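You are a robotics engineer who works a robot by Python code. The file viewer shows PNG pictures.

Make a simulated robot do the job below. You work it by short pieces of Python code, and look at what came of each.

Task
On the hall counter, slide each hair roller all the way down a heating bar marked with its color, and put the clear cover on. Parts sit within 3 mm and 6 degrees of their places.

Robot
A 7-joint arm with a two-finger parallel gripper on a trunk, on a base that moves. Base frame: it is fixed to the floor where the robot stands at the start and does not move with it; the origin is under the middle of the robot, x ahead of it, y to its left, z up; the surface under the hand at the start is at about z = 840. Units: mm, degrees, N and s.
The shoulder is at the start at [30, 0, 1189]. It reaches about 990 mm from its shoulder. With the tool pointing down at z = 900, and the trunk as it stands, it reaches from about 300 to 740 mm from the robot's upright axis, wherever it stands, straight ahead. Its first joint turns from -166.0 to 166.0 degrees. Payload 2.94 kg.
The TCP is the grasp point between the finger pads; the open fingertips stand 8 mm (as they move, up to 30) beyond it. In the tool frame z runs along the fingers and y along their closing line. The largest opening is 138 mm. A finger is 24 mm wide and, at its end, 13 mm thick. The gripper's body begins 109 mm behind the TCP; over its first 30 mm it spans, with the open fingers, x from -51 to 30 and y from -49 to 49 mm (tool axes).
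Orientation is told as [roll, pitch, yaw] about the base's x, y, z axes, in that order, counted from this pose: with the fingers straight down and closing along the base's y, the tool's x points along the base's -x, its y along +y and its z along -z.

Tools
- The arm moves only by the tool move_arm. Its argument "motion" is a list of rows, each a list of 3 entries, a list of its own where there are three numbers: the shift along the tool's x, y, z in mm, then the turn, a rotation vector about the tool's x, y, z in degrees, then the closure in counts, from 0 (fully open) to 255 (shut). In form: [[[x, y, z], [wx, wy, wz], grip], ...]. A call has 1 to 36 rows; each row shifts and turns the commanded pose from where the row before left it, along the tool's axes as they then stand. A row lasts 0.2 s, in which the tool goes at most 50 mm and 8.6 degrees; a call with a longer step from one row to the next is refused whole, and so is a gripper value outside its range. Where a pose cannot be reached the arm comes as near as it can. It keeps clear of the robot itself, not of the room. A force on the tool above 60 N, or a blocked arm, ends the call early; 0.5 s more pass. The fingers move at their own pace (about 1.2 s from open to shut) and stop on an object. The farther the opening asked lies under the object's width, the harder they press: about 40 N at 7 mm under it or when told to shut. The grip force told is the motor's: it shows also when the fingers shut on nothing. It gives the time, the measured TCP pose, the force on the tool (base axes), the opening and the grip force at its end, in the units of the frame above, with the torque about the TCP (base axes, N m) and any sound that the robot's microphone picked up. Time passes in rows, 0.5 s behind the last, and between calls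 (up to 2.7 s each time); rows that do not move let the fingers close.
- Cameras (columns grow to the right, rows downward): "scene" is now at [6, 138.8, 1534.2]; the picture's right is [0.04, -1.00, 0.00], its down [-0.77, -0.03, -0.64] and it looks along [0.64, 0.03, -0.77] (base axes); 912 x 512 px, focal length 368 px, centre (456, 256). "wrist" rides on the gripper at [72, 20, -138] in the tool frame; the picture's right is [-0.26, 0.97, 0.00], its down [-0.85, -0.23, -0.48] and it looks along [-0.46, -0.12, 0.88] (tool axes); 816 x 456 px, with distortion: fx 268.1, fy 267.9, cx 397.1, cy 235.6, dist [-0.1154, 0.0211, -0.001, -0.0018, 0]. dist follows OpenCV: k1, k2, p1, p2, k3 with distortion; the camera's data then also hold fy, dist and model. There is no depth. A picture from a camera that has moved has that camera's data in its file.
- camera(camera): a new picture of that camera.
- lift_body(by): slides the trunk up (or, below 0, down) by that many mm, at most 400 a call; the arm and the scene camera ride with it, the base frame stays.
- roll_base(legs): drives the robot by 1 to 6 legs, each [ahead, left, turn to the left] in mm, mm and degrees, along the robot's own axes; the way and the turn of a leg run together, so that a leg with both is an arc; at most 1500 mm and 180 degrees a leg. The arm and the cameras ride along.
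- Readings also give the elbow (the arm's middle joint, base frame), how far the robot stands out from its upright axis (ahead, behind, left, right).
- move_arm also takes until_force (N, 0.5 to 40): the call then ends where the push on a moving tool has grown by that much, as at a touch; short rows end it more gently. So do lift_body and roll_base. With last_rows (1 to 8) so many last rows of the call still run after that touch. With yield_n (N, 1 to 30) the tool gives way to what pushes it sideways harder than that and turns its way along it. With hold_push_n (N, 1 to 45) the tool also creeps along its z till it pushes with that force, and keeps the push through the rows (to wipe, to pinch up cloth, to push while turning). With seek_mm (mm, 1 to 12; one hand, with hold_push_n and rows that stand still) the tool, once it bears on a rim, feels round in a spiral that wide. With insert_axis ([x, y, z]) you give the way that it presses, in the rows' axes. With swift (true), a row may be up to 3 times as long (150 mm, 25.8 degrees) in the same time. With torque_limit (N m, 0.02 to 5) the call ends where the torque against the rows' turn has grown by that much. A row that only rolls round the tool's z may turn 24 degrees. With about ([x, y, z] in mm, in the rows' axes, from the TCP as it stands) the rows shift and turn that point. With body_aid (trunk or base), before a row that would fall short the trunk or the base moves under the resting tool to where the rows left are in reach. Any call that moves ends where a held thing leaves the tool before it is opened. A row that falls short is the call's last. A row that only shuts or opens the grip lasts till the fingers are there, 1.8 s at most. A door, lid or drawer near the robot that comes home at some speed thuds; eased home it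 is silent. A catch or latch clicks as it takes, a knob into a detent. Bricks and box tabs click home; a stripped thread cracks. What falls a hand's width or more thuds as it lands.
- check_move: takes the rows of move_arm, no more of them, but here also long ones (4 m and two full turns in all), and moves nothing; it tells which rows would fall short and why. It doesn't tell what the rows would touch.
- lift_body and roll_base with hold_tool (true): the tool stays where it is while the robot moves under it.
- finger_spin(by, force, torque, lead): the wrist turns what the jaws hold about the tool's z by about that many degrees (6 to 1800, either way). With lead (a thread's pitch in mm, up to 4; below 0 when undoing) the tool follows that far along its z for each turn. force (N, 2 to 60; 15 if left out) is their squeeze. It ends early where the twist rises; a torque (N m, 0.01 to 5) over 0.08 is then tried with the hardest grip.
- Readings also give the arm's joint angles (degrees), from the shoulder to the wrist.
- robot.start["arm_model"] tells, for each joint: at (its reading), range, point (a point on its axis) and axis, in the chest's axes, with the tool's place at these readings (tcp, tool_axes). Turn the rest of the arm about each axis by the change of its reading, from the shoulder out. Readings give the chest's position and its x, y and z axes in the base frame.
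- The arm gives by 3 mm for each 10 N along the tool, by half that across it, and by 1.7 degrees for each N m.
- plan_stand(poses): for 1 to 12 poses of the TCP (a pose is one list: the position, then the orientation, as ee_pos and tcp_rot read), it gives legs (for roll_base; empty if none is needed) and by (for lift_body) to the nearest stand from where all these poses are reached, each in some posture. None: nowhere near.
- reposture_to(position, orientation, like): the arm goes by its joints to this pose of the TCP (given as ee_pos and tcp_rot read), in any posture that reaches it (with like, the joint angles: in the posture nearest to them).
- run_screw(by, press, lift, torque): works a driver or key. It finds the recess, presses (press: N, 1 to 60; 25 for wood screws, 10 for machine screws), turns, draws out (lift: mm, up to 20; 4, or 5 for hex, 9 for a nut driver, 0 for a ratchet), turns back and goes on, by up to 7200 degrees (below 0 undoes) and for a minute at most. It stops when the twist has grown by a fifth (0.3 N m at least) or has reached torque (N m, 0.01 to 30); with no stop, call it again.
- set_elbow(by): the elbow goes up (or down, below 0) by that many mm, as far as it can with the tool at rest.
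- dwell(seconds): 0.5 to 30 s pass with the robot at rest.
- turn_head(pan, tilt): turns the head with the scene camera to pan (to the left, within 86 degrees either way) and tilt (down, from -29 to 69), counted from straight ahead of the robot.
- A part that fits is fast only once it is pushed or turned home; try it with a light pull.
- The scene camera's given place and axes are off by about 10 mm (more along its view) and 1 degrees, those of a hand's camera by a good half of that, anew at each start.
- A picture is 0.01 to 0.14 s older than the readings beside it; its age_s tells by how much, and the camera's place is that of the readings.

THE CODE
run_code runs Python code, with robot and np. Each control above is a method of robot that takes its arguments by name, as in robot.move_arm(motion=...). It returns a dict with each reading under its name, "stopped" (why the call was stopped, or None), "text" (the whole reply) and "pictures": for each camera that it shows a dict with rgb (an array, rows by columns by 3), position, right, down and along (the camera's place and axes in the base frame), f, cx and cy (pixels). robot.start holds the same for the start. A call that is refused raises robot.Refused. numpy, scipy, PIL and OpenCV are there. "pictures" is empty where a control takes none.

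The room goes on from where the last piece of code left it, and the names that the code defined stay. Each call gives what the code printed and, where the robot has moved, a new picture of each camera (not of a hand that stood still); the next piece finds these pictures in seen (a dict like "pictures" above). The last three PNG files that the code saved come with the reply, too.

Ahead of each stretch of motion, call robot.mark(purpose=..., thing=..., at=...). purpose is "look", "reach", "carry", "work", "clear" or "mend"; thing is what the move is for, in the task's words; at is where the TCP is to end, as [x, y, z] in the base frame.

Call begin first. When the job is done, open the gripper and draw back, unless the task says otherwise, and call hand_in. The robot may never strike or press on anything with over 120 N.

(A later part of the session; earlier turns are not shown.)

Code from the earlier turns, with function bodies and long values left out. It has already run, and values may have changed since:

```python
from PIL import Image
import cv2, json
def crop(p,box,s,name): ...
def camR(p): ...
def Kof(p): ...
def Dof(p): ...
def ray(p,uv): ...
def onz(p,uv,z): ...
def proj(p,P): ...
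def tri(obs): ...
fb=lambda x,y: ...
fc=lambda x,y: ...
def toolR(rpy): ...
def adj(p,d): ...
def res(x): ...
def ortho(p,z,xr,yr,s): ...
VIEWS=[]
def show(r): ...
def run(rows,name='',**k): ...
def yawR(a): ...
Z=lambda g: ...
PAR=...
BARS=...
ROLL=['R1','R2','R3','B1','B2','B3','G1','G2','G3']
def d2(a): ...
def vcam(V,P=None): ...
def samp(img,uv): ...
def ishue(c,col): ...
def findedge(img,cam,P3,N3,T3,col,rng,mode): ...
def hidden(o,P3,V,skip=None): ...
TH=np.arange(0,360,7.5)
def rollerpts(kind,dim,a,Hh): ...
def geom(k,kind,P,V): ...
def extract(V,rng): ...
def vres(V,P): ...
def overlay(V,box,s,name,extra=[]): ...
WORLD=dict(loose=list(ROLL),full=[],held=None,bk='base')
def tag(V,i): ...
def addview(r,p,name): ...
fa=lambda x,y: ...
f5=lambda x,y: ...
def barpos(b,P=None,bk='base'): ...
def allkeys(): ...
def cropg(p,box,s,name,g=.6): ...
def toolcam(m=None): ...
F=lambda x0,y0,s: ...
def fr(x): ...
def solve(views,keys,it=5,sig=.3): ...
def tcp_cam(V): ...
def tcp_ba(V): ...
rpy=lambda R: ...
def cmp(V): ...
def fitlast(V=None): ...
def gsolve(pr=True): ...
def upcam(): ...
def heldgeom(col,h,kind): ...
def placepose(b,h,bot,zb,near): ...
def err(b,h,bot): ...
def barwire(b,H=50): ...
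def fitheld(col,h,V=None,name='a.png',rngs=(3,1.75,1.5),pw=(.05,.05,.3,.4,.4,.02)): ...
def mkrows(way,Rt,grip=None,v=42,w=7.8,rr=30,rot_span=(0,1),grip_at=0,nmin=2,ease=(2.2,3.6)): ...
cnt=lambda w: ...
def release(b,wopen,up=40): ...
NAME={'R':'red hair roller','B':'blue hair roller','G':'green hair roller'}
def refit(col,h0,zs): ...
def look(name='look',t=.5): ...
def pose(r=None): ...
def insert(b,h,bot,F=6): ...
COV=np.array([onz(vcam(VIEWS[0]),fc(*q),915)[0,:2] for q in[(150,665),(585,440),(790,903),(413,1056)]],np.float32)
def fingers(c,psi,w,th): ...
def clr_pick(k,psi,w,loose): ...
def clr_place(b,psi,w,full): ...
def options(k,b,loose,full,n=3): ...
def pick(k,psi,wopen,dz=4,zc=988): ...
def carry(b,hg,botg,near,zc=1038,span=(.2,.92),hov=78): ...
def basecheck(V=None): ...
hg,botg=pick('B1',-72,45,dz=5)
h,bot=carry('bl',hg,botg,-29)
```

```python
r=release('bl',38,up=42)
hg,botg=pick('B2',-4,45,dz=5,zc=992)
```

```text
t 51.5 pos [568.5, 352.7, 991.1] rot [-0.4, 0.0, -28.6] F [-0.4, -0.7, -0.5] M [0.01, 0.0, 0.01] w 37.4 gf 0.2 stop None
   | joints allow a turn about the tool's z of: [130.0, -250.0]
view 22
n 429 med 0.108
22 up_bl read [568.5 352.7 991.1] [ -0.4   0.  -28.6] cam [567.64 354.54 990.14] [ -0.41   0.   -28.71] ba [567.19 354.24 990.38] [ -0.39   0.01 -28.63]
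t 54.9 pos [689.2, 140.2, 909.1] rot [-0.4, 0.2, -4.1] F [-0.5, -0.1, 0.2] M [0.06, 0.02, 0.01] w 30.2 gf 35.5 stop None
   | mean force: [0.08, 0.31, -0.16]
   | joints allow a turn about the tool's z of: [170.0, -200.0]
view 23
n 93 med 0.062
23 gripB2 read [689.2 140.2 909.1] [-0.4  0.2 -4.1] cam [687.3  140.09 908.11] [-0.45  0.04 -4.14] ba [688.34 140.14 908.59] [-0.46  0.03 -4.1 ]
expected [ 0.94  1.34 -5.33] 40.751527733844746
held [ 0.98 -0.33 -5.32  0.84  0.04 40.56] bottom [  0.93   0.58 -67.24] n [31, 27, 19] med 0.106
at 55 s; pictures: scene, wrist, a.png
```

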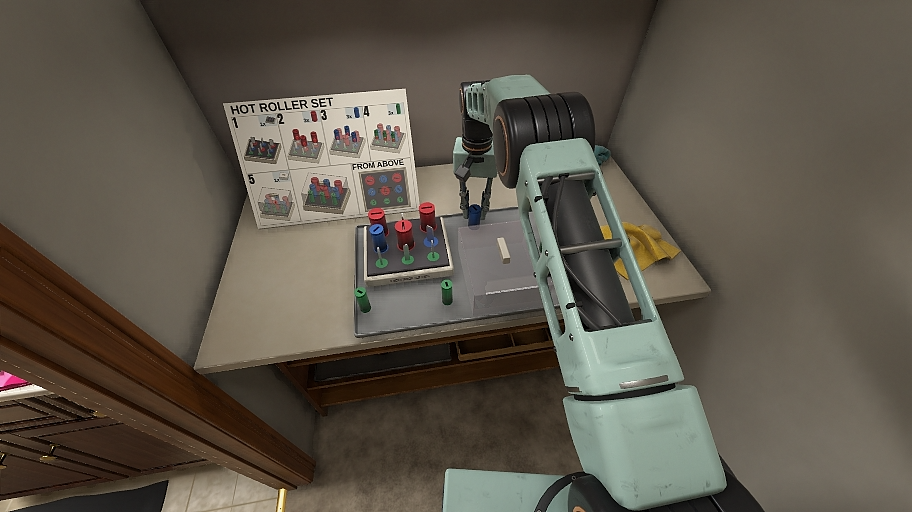

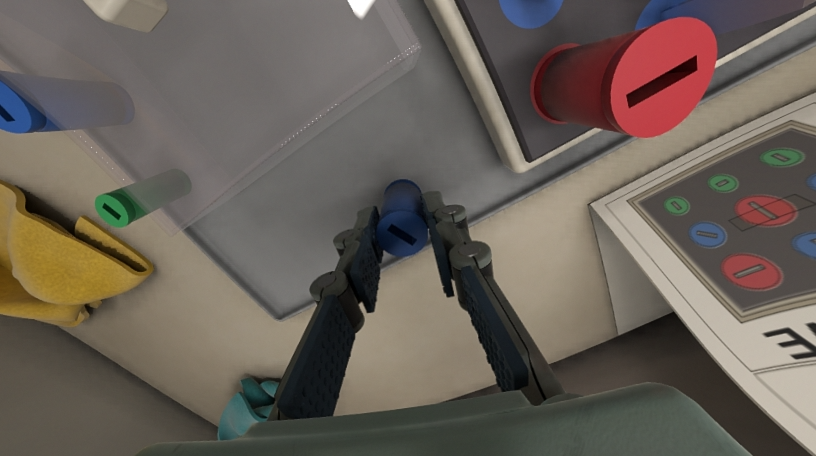

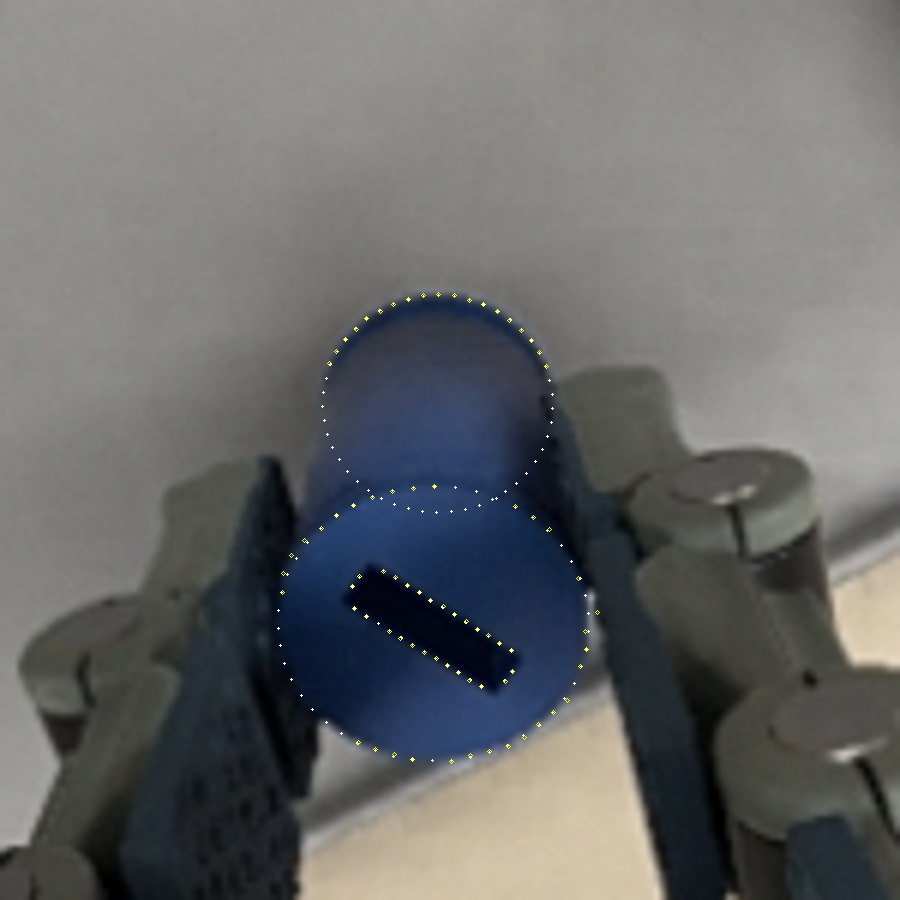

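```python
LOOSE0=list(ROLL)
for b in BARS:
    c,a=barpos(b);PAR[b+'_']=np.array([c[0],c[1],a,c[2]+62]);ROLL.append(b+'_')
def geom(k,kind,P,V):
    if kind=='disc':return barpos(k,P,V.get('bk','base'))[0]+d2(TH)*P['dim'+k[0].upper()][3],d2(TH),d2(TH+90)
    p,n,t=rollerpts(kind,P['dim'+k[0].upper()],P[k][2],P['ztop'][0]-P['zbot'][0]);return p+[P[k][0],P[k][1],P[k][3] if k[-1]=='_' else P['ztop'][0]],n,t
def extract(V,rng):
    cam=vcam(V);img=V['p']['rgb'].astype(float);V['obs']=[];o=cam['position']
    for k,kind in [(k,kd) for k in V['loose'] for kd in('top','slot','bot')]+[(b,'disc') for b in BARS if b not in V['full']]+[(b+'_',kd) for b in V['full'] for kd in('top','slot')]:
        if kind=='slot' and (V.get('scene') or rng>3):continue
        P3,N3,T3=geom(k,kind,PAR,V)
        c=(P3-o)@camR(cam)
        if (c[:,2]<=0).any() or (np.hypot(c[:,0],c[:,1])/c[:,2]).max()>1.9:continue
        uv,n,ok=findedge(img,cam,P3,N3,T3,k[0].upper(),min(rng,1.75) if kind=='slot' else rng,kind)
        ok&=~hidden(o,P3,dict(V,full=[]) if k[-1]=='_' else V,k)
        if kind=='bot':ok&=((o-P3)*N3).sum(1)>25
        if ok.sum()>=8:V['obs'].append((k,kind,np.where(ok)[0],uv[ok],n[ok]))
def seated():
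    for b in WORLD['full']:
        c,a=barpos(b);q=PAR[b+'_'];print(b,'off',q[:2]-c[:2],'angle',(q[2]-a).round(1),'gap',(q[3]-c[2]-(PAR['ztop'][0]-PAR['zbot'][0])).round(2))
for it in range(2):
    for V in VIEWS:extract(V,1.75)
    gsolve(it==1)
seated()
def release(b,wopen,up=40):
    p,R=pose();robot.mark(purpose='clear',thing=NAME[b[0].upper()],at=[round(p[0]),round(p[1]),round(p[2]+up)])
    g=cnt(wopen);rows=[Z(g)]+mkrows([p+[0,0,up]],None,grip=g,v=20,ease=(2,1.5))
    WORLD['held']=None;WORLD['full'].append(b);r=run(rows,'up_'+b);fitlast();V=VIEWS[-1];solve([V],['v%d'%V['i'],b+'_']);return r
hg,botg=fitheld('B',hg,rngs=(1.5,1.5),pw=(.05,.05,3,.4,.4,.02),name=None)
h,bot=carry('bm',hg,botg,-28,zc=1043);d=basecheck()
```

```text
{'mount': array([-1.75,  0.07,  7.02,  0.34, -0.51, -0.45]), 'ztop': array([903.27]), 'zbot': array([841.39]), 'zd': array([881.52]), 'mid': array([-2.]), 'bias': array([-0.01,  0.05,  0.07]), 'base': array([581.42, 296.86,  12.77,  47.98,  58.03]), 'R1': array([433.21, 317.61,   6.31]), 'R2': array([686.86,  75.09,  87.96]), 'R3': array([699.93,  -0.72,  78.16]), 'B1': array([419.95, 232.46, 103.92]), 'B2': array([689.25, 141.3 ,  36.64]), 'B3': array([544.62, -40.03, -10.23]), 'G1': array([427.71, 366.2 ,  62.74]), 'G2': array([456.12, 191.84,  19.1 ]), 'G3': array([614.3 , -30.66,  21.31]), 'gl_': array([521.83, 342.89,  12.78, 943.48]), 'gm_': array([534.67, 286.29, 102.78, 943.48]), 'gr_': array([547.52, 229.69,  12.78, 943.48]), 'bl_': array([567.05, 353.63, -32.21, 943.69]), 'rm_': array([580.18, 296.2 ,  12.38, 943.61]), 'br_': array([592.36, 239.87,  57.78, 943.48]), 'rl_': array([616.17, 363.67, 102.77, 943.36]), 'bm_': array([628.27, 307.53,  12.78, 943.48]), 'rr_': array([641.53, 250.97, 103.11, 943.4 ]), 'dimR': array([18.52,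 24.97,  4.96, 20.48]), 'dimB': array([15.02, 17.97,  4.99, 16.96]), 'dimG': array([11.49, 12.  ,  4.95, 13.47])}
rl off [ 0.78 -0.39] angle 0.0 gap -0.05
rr off [0.5 0.1] angle 0.3 gap -0.0
rm off [ 0.71 -0.22] angle -0.4 gap 0.21
bl off [0.41 0.62] angle 0.0 gap 0.28
held [ 0.96 -0.37 -5.32  0.84  0.06 40.56] bottom [  0.89   0.54 -67.19] n [31, 27, 19] med 0.099
[ 627.57  308.3  1026.72] [ -0.84  -0.06 -27.8 ]
t 57.6 pos [627.9, 308.8, 1029.2] rot [-0.5, -0.2, -28.0] F [-0.6, -0.2, -0.2] M [-0.03, -0.02, 0.05] w 30.2 gf 36.0 stop None
   | joints allow a turn about the tool's z of: [130.0, -240.0]
view 24
n 521 med 0.074
24 hov_bm read [ 627.9  308.8 1029.2] [ -0.5  -0.2 -28. ] cam [ 626.43  308.33 1026.79] [ -0.58  -0.07 -28.02] ba [ 626.44  308.46 1028.2 ] [ -0.65  -0.05 -27.94]
{'mount': array([-1.73,  0.07,  7.02,  0.34, -0.52, -0.46]), 'base': array([581.41, 296.86,  12.77,  47.97,  58.02]), 'zd': array([881.51]), 'ztop': array([903.25])}
24 hov_bm read [ 627.9  308.8 1029.2] [ -0.5  -0.2 -28. ] cam [ 626.43  308.33 1026.79] [ -0.58  -0.07 -28.02] ba [ 626.42  308.44 1028.12] [ -0.64  -0.05 -27.94]
held [ 0.96 -0.35 -5.32  0.88  0.02 40.57] bottom [  0.93   0.6  -67.18] n [40, 22, 17] med 0.07
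bottom err along/across bar -0.86 0.6 top -1.06 0.42 height over deck 79.43 angle -0.13
base shift [ 0.03 -0.03 -0.01] [0.06 0.06 0.04]
at 58 s; pictures: scene, wrist, a.png
```

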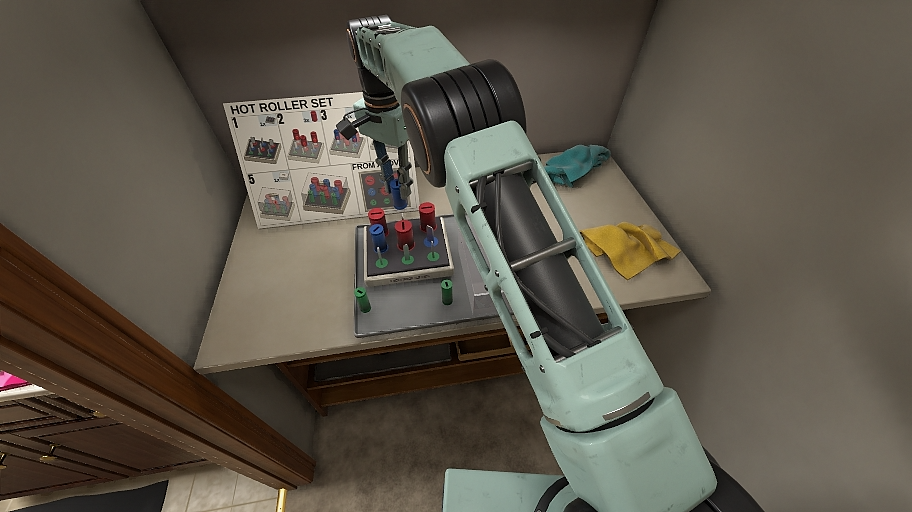

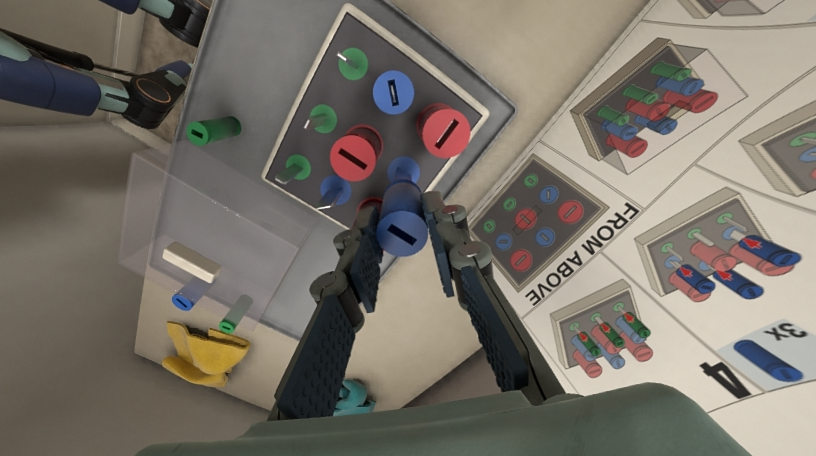

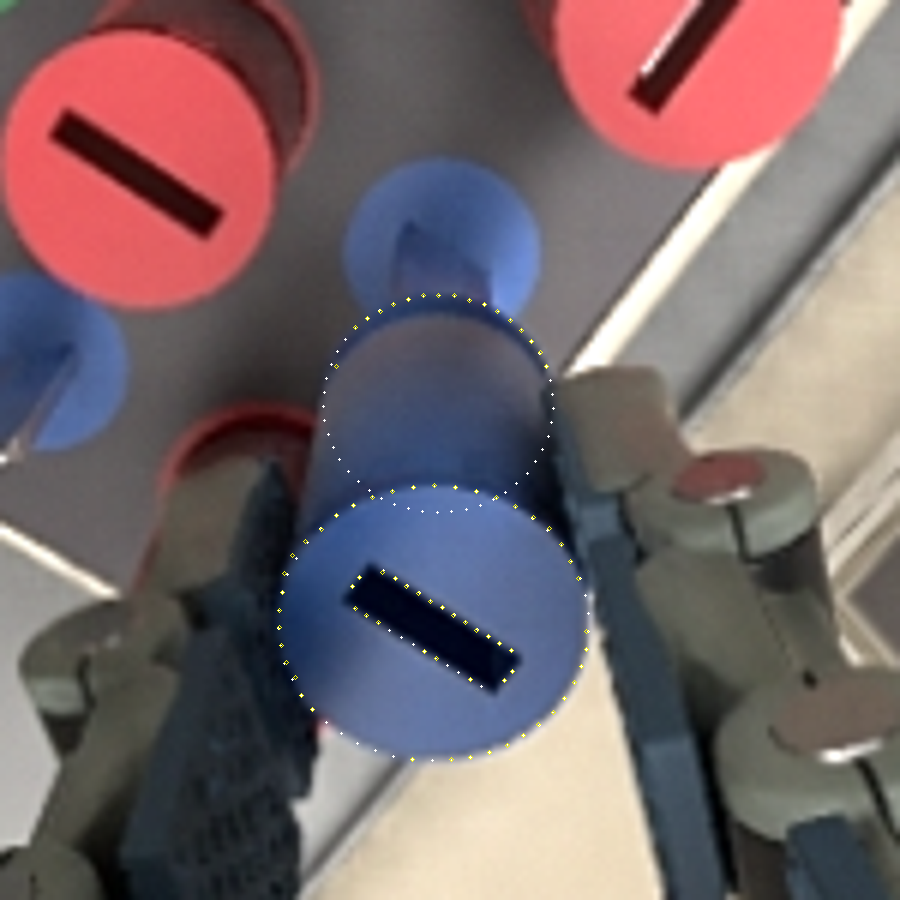

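```python
print(clr_place('bm',-27.8,38,WORLD['full']))
r=insert('bm',h,bot,6)
```

```text
7.459500444701483
t 61.5 pos [629.3, 309.8, 949.5] rot [-0.7, 0.1, -27.4] F [-0.7, -0.7, 2.4] M [-0.04, 0.06, 0.01] w 30.2 gf 36.1 stop None
   | joints allow a turn about the tool's z of: [130.0, -240.0]
view 25
n 369 med 0.083
25 in_bm read [629.3 309.8 949.5] [ -0.7   0.1 -27.4] cam [627.97 308.42 949.08] [ -0.71  -0.02 -27.49] ba [628.15 308.68 948.43] [ -0.69   0.07 -27.45]
held [ 0.91 -0.35 -5.25  0.83 -0.05 40.61] bottom [  0.96   0.54 -67.11] n [37, 28, 19] med 0.059
bottom err along/across bar 0.73 0.43 top 0.65 0.3 height over deck -0.19 angle 0.4
at 61 s; pictures: scene, wrist, a.png
```

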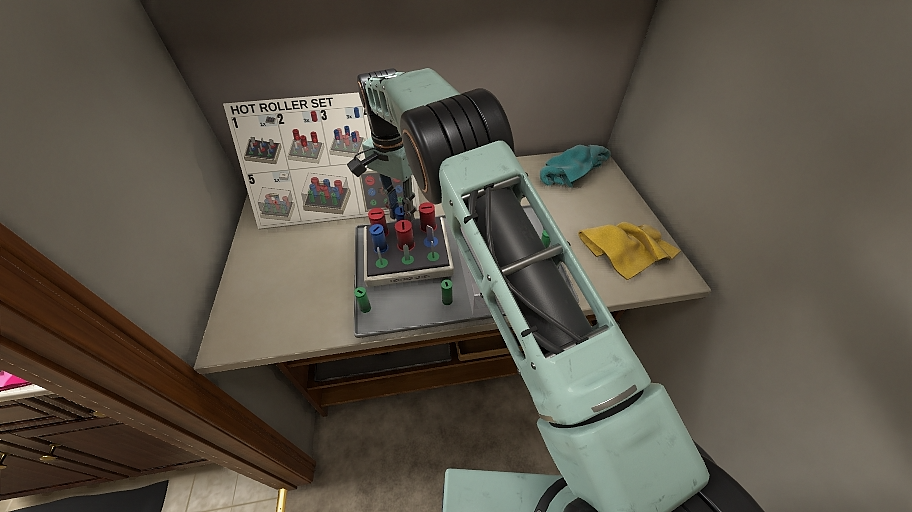

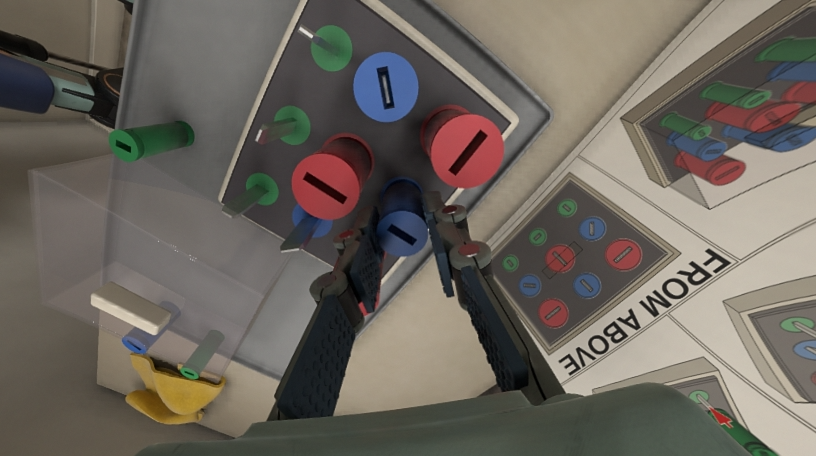

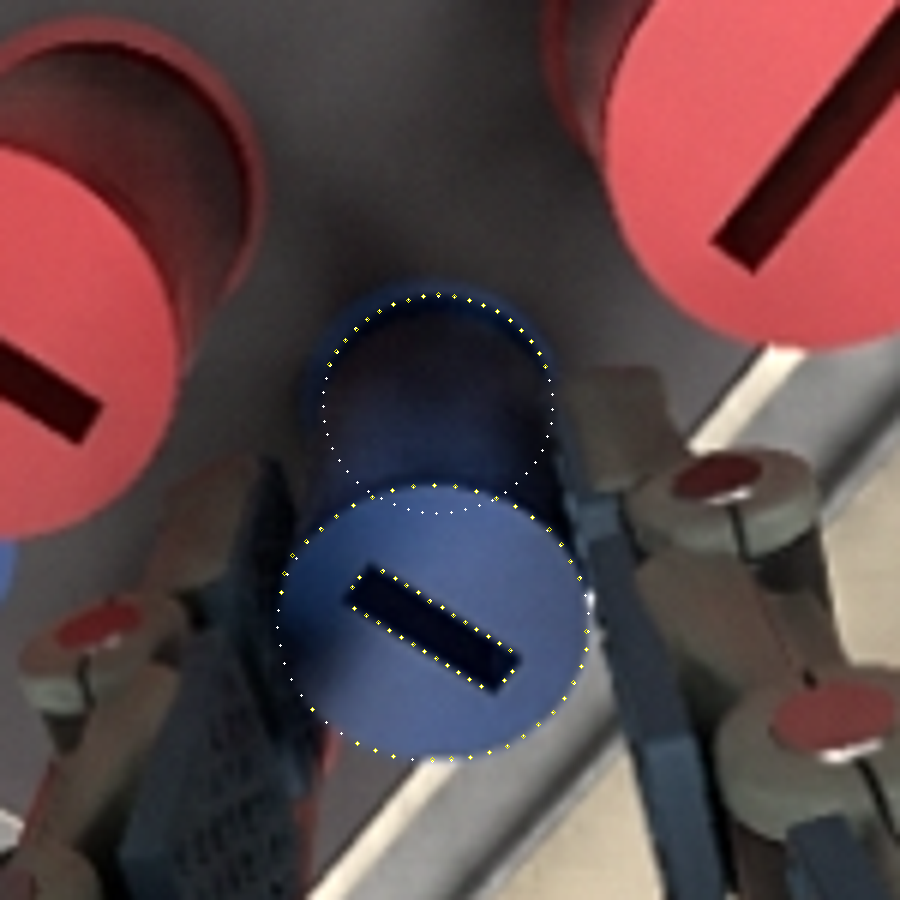

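```python
r=release('bm',38,up=43)
def boxwire(c,a,L,W,zs,step=4,vert=True):
    P=[];cs=[np.array([c[0],c[1],0])+d2(a)*i*L/2+d2(a+90)*j*W/2 for i,j in[(-1,-1),(1,-1),(1,1),(-1,1)]]
    for z in zs:
        for i in range(4):
            A,B=cs[i],cs[(i+1)%4]
            for t in np.linspace(0,1,int(np.linalg.norm(A-B)/step)+2):P.append(A+(B-A)*t+[0,0,z])
    if vert:
        for A in cs:
            for z in np.arange(min(zs),max(zs),step):P.append(A+[0,0,z])
    return np.array(P)
def orthoL(V,c,a,z,L,W,s):
    cam=vcam(V);u=np.arange(L/2,-L/2,-1/s);v=np.arange(W/2,-W/2,-1/s);U,Vv=np.meshgrid(u,v,indexing='ij')
    X=np.array([c[0],c[1],z])+U.reshape(-1,1)*d2(a)+Vv.reshape(-1,1)*d2(a+90);uv=proj(cam,X).astype(np.float32)
    return cv2.remap(V['p']['rgb'],uv[:,0].reshape(U.shape),uv[:,1].reshape(U.shape),cv2.INTER_CUBIC)
def enh(im,lo=70,hi=170):return np.clip((im.astype(float)-lo)*255/(hi-lo),0,255).astype(np.uint8)
cc=COV.mean(0);print(cc)
ims=[enh(orthoL(VIEWS[i],cc,12.8,915,240,210,2.5)) for i in(0,1,12,4,24,16)]
Image.fromarray(np.vstack([np.hstack(ims[:3]),np.hstack(ims[3:])])).save('a.png')
```

```text
t 63.1 pos [630.9, 307.8, 990.8] rot [-0.7, 0.1, -27.4] F [-0.5, -0.6, -0.3] M [0.02, 0.01, 0.03] w 37.8 gf 0.0 stop None
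   | joints allow a turn about the tool's z of: [130.0, -240.0]
view 26
n 610 med 0.097
26 up_bm read [630.9 307.8 990.8] [ -0.7   0.1 -27.4] cam [628.62 307.44 989.77] [ -0.67   0.05 -27.43] ba [628.71 307.95 990.28] [ -0.71   0.03 -27.44]
[532.34  75.93]
at 63 s; pictures: scene, wrist, a.png
```

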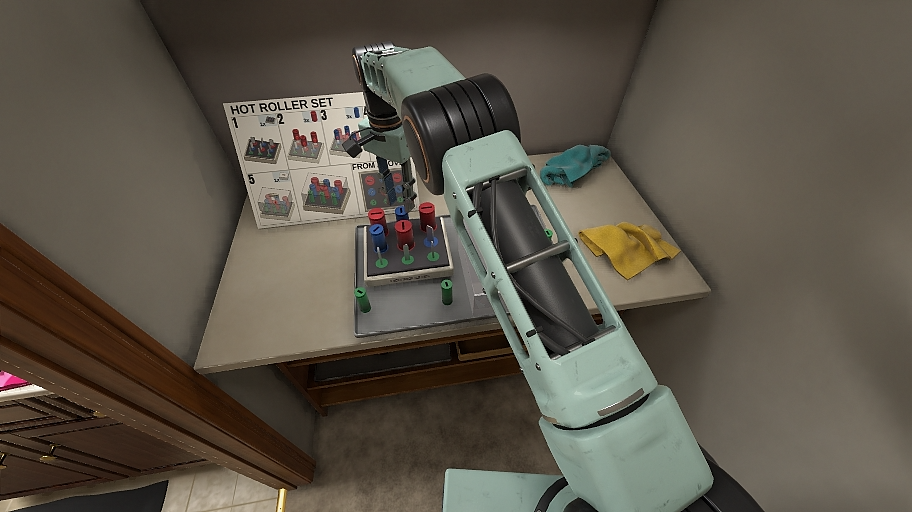

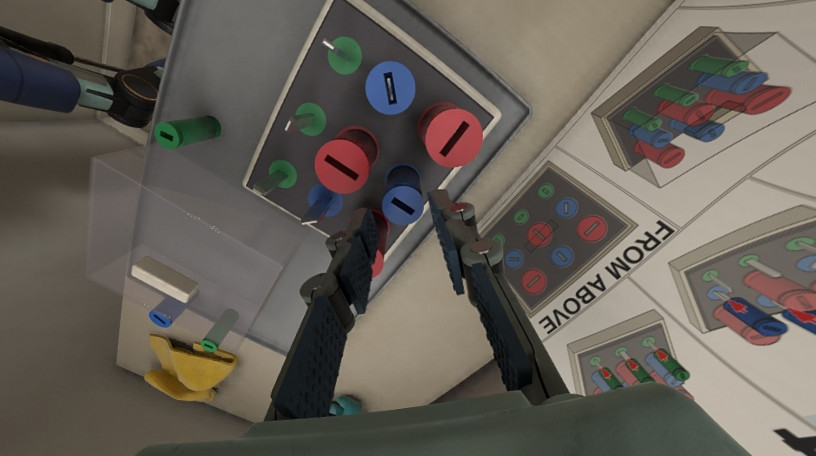

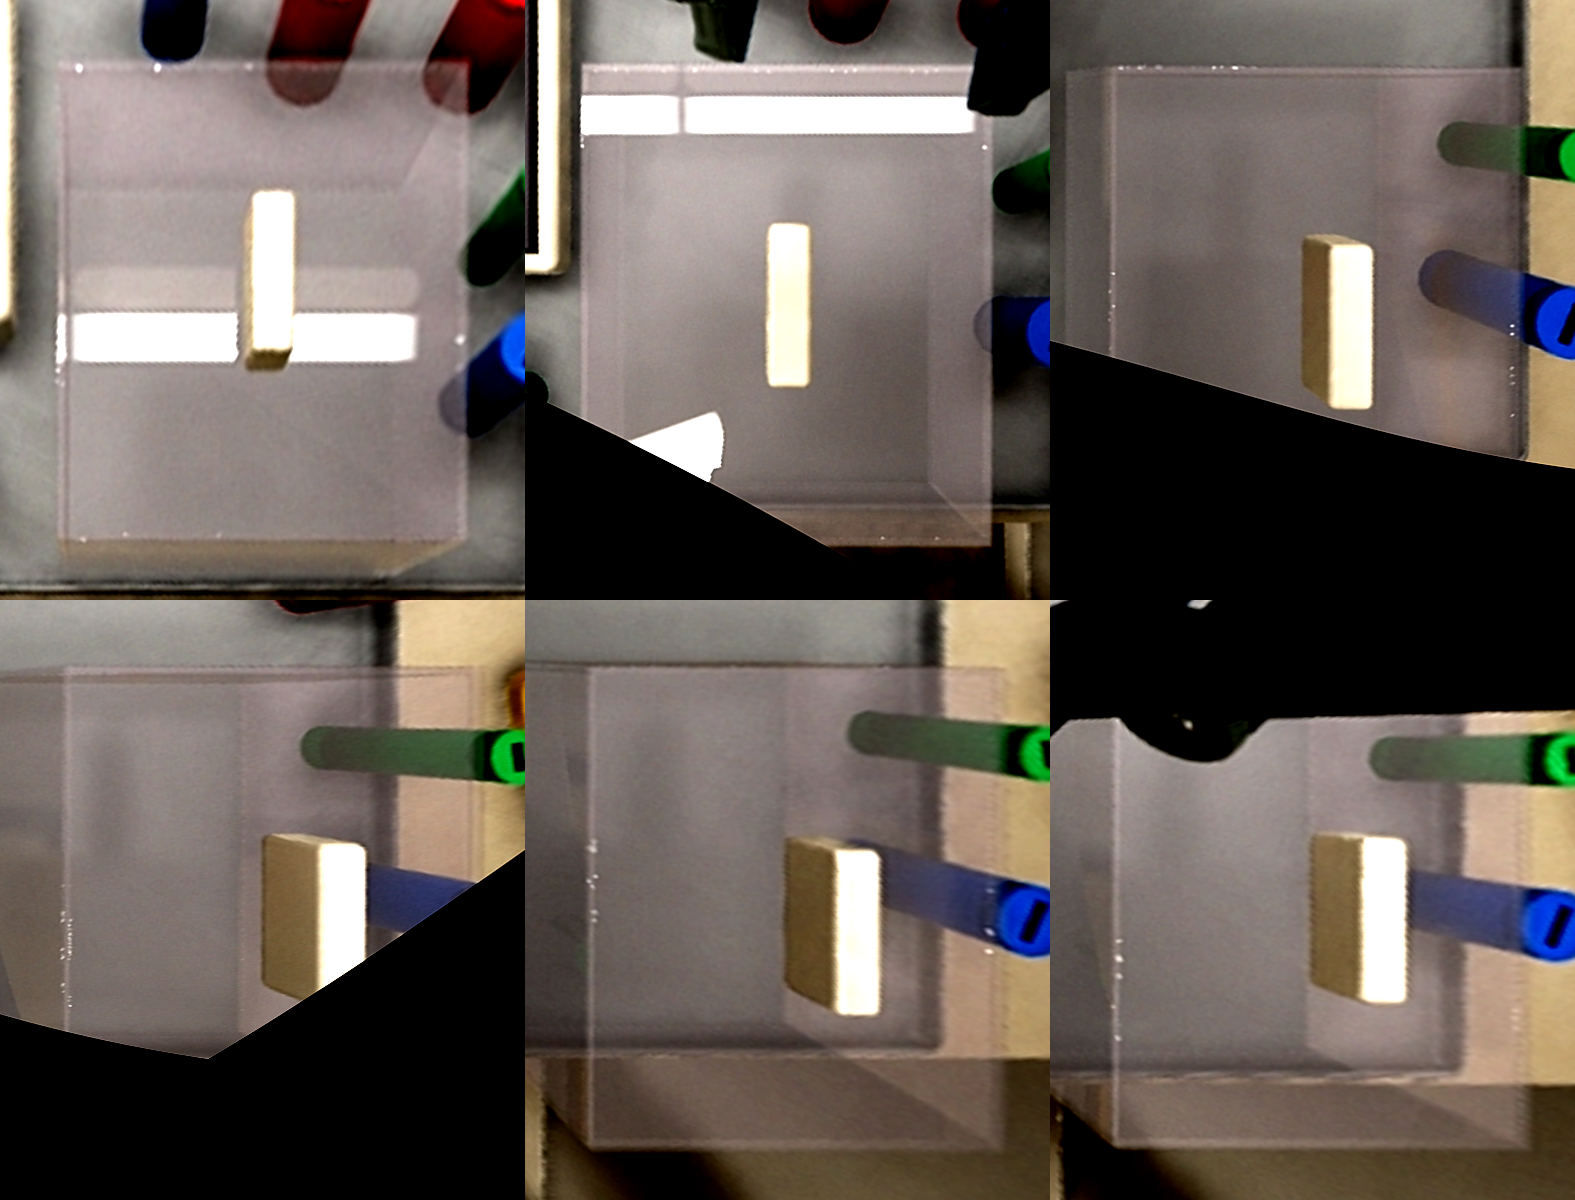

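```python
print(robot.check_move(motion=mkrows([[*PAR['B3'][:2],995],[*PAR['B3'][:2],908]],yawR(-95),rot_span=(0,.75)))['text'])
hg,botg=pick('B3',-95,42,dz=5,zc=995)
```

```text
every row is in reach
t 67.1 pos [546.0, -41.3, 908.4] rot [0.1, -0.1, -95.2] F [0.5, -0.1, -0.5] M [-0.02, -0.01, 0.0] w 30.1 gf 37.0 stop None
   | mean force: [0.06, -0.05, 0.33]
   | joints allow a turn about the tool's z of: [120.0, -310.0]
view 27
n 89 med 0.049
27 gripB3 read [546.  -41.3 908.4] [  0.1  -0.1 -95.2] cam [544.42 -41.51 906.83] [  0.07   0.03 -95.28] ba [545.92 -40.72 907.61] [  0.1    0.04 -95.26]
expected [-0.61 -1.38 -4.36] 85.02399662819374
held [-0.5   0.6  -4.4  -1.34  0.05 85.14] bottom [ -0.55  -0.85 -66.25] n [46, 28, 18] med 0.092
at 67 s; pictures: scene, wrist, a.png
```

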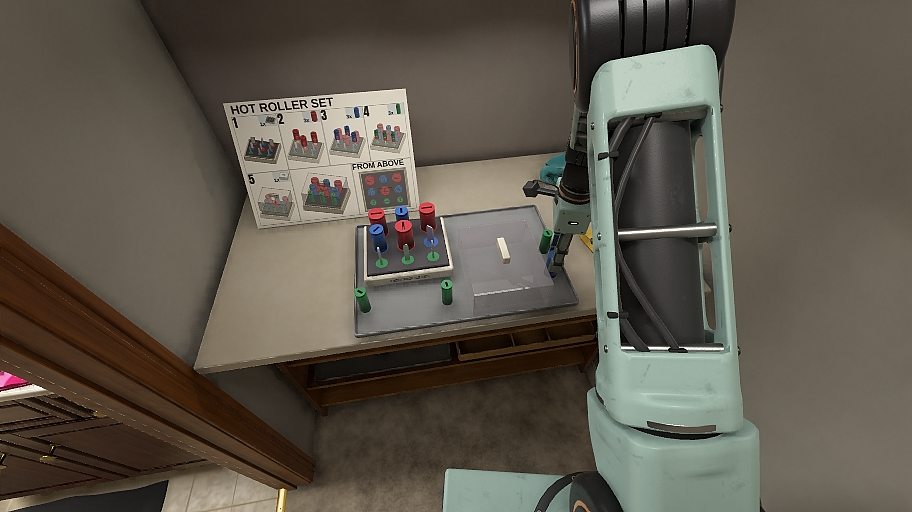

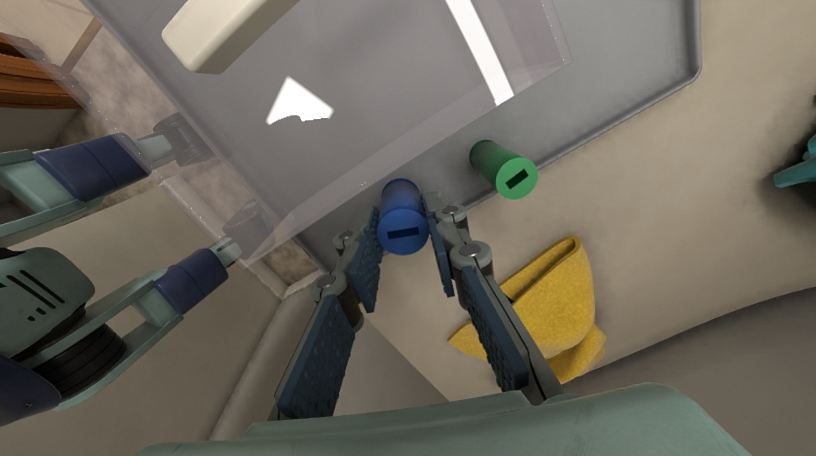

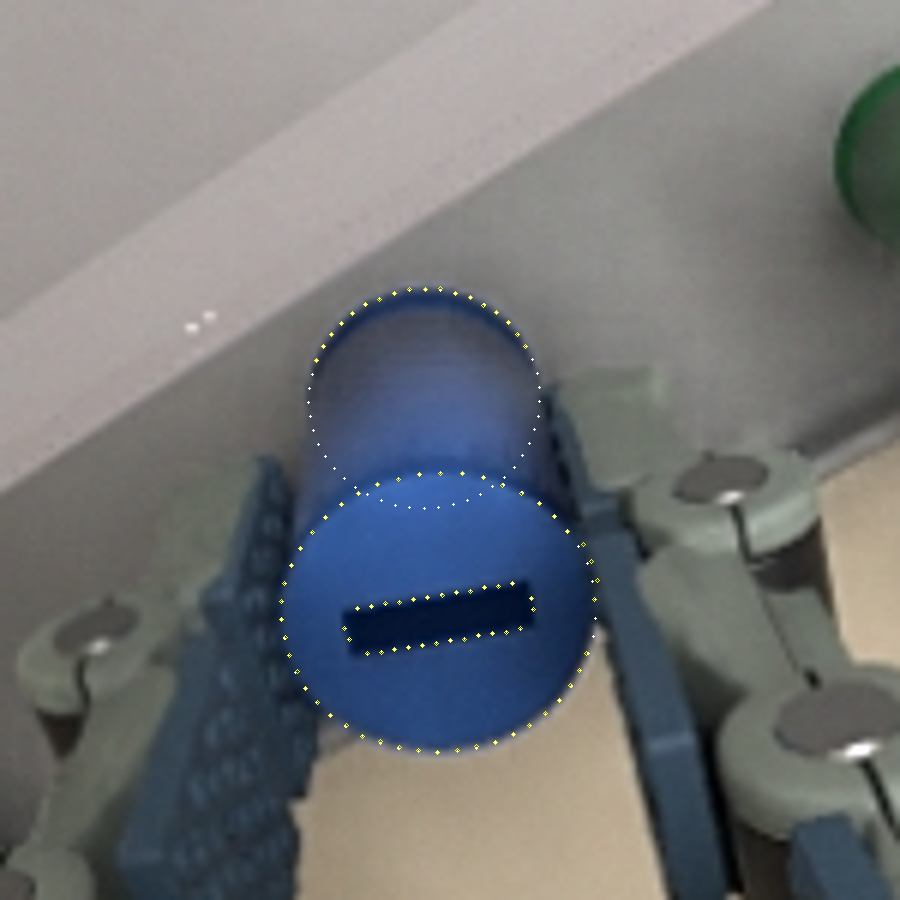

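```python
h,bot=carry('br',hg,botg,-28,zc=1046,span=(.2,.95));d=basecheck()
```

```text
[ 592.39  238.98 1025.76] [  1.34  -0.05 -27.38]
t 70.4 pos [592.0, 241.6, 1026.4] rot [1.0, 0.1, -27.4] F [-0.7, 1.2, -0.7] M [0.03, -0.04, 0.01] w 30.1 gf 37.0 stop None
   | joints allow a turn about the tool's z of: [140.0, -250.0]
view 28
n 585 med 0.072
28 hov_br read [ 592.   241.6 1026.4] [  1.    0.1 -27.4] cam [ 589.83  239.72 1025.32] [  0.88   0.07 -27.4 ] ba [ 590.58  240.9  1025.2 ] [  0.95   0.11 -27.39]
{'mount': array([-1.72, -0.24,  6.72,  0.34, -0.54, -0.42]), 'base': array([581.03, 296.93,  12.72,  47.98,  58.03]), 'zd': array([881.55]), 'ztop': array([903.3])}
28 hov_br read [ 592.   241.6 1026.4] [  1.    0.1 -27.4] cam [ 589.83  239.72 1025.32] [  0.88   0.07 -27.4 ] ba [ 590.47  240.7  1025.19] [  0.95   0.1  -27.39]
held [-0.87  0.63 -4.39 -1.3   0.08 84.91] bottom [ -0.96  -0.78 -66.26] n [43, 27, 18] med 0.054
bottom err along/across bar 0.18 2.7 top 0.57 2.53 height over deck 77.38 angle -0.2
base shift [ 0.02 -0.02 -0.02] [0.05 0.05 0.04]
at 70 s; pictures: scene, wrist, a.png
```

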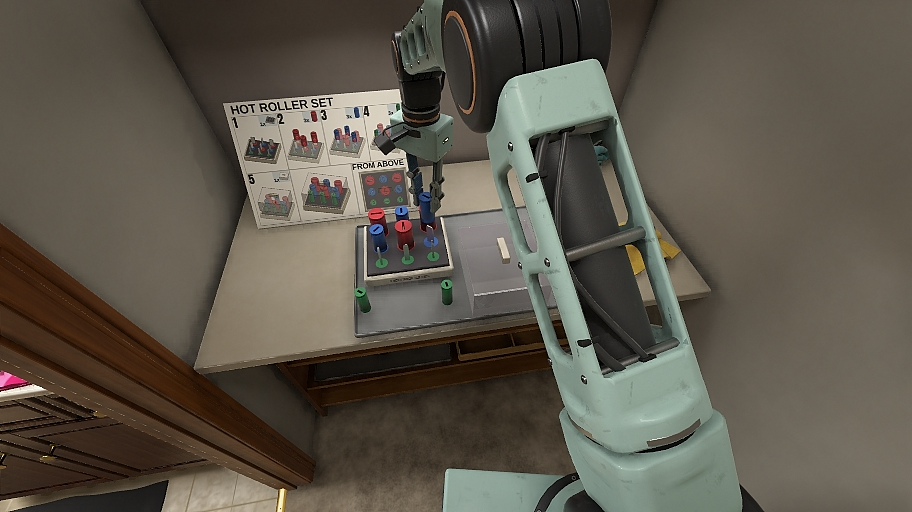

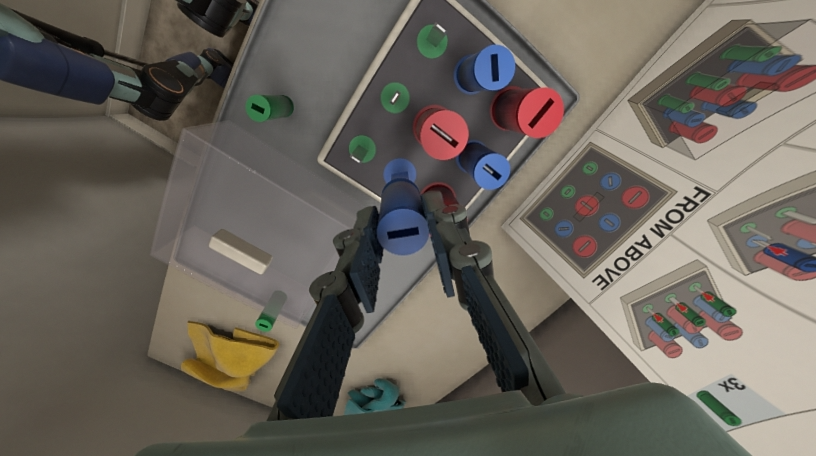

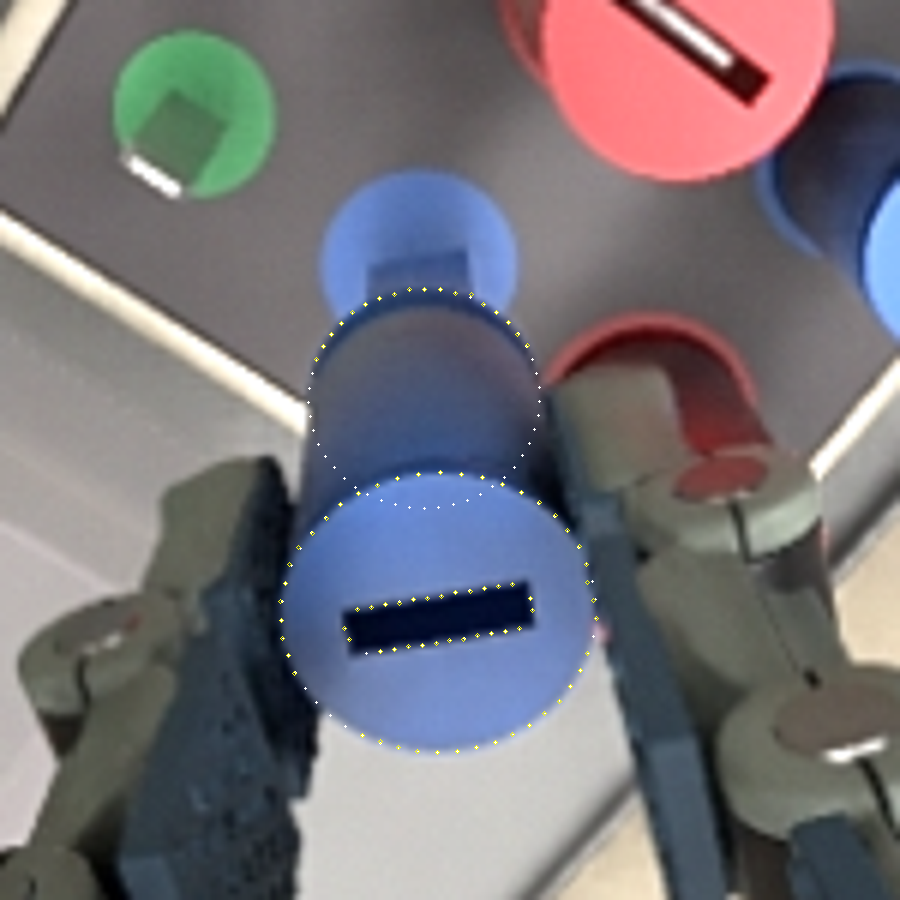

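```python
print(clr_place('br',-27.2,38,WORLD['full']))
r=insert('br',h,bot,6)
```

```text
7.802614925227985
t 74.1 pos [594.0, 239.0, 947.9] rot [1.3, -0.2, -27.0] F [-1.2, 0.0, 3.1] M [0.01, 0.09, -0.01] w 30.1 gf 37.6 stop None
   | joints allow a turn about the tool's z of: [150.0, -250.0]
view 29
n 527 med 0.071
29 in_br read [594.  239.  947.9] [  1.3  -0.2 -27. ] cam [593.52 237.74 947.66] [  1.26  -0.37 -27.  ] ba [592.56 238.81 947.85] [  1.27  -0.3  -26.94]
held [-0.89  0.63 -4.35 -1.28 -0.01 84.85] bottom [ -0.88  -0.75 -66.22] n [46, 28, 18] med 0.078
bottom err along/across bar 0.13 -0.58 top 0.11 -0.24 height over deck 0.08 angle 0.19
at 74 s; pictures: scene, wrist, a.png
```

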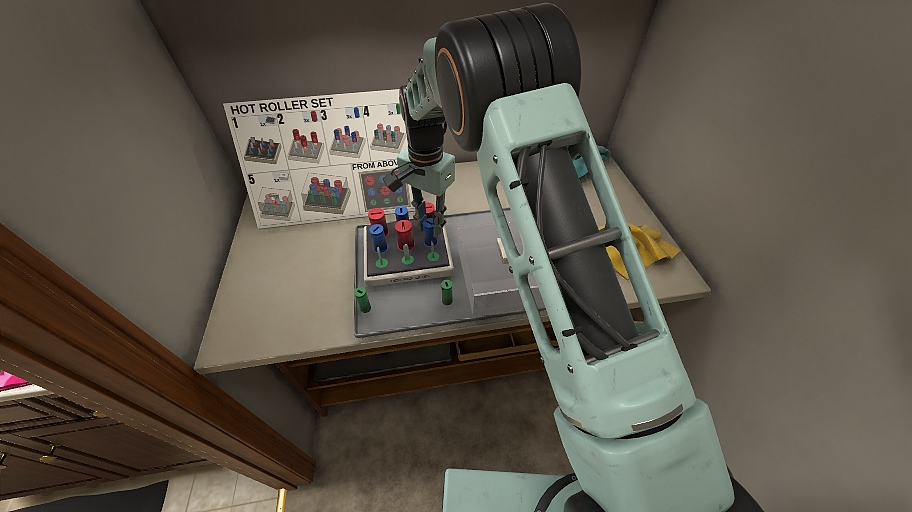

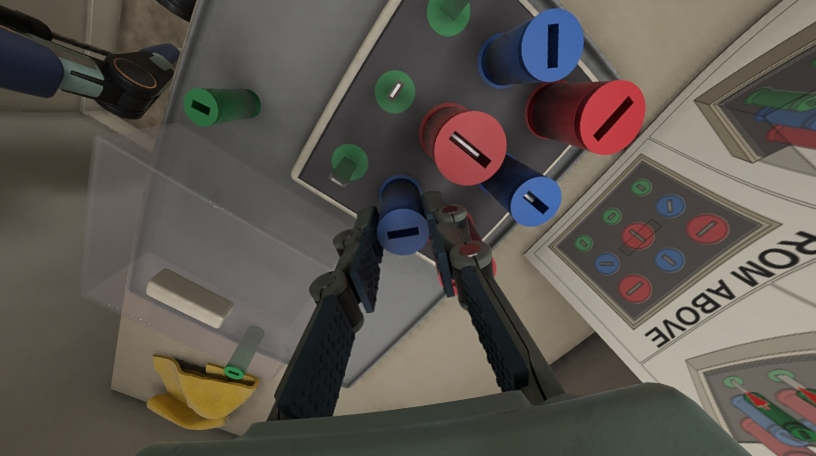

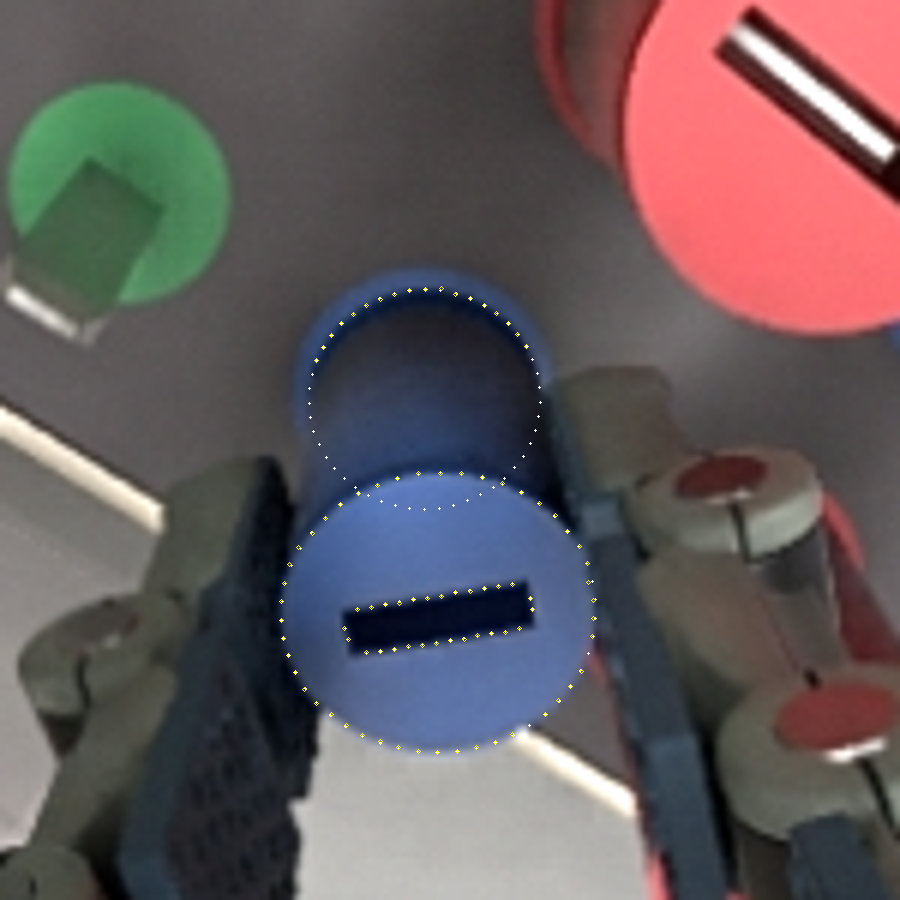

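```python
r=release('br',38,up=44)
print(clr_pick('G3',-66,37,WORLD['loose']))
hg,botg=pick('G3',-66,37.5,dz=5,zc=995)
```

```text
t 75.7 pos [591.5, 240.2, 991.2] rot [1.4, -0.2, -27.0] F [0.3, -0.9, 0.0] M [0.01, 0.01, -0.01] w 38.0 gf 0.1 stop None
   | joints allow a turn about the tool's z of: [150.0, -250.0]
view 30
n 617 med 0.084
30 up_br read [591.5 240.2 991.2] [  1.4  -0.2 -27. ] cam [591.13 238.74 989.81] [  1.32  -0.26 -27.04] ba [591.8  239.4  990.16] [  1.31  -0.35 -26.96]
20.094567609989507
t 79.0 pos [614.6, -31.1, 908.2] rot [-0.1, 0.5, -66.3] F [0.1, -0.6, 0.4] M [-0.02, 0.02, 0.03] w 22.9 gf 36.2 stop None
   | mean force: [0.2, 0.08, 0.09]
   | joints allow a turn about the tool's z of: [140.0, -270.0]
view 31
n 0 med None
31 gripG3 read [614.6 -31.1 908.2] [ -0.1   0.5 -66.3] cam [612.83 -32.46 907.82] [ -0.16   0.35 -66.32] ba [612.83 -32.46 907.82] [ -0.16   0.35 -66.32]
expected [-1.31  1.48 -4.53] 87.55939482407436
held [-0.96 -0.47 -3.55  1.38 -0.22 87.48] bottom [ -0.72   1.02 -65.41] n [31, 27, 19] med 0.085
at 79 s; pictures: scene, wrist, a.png
```

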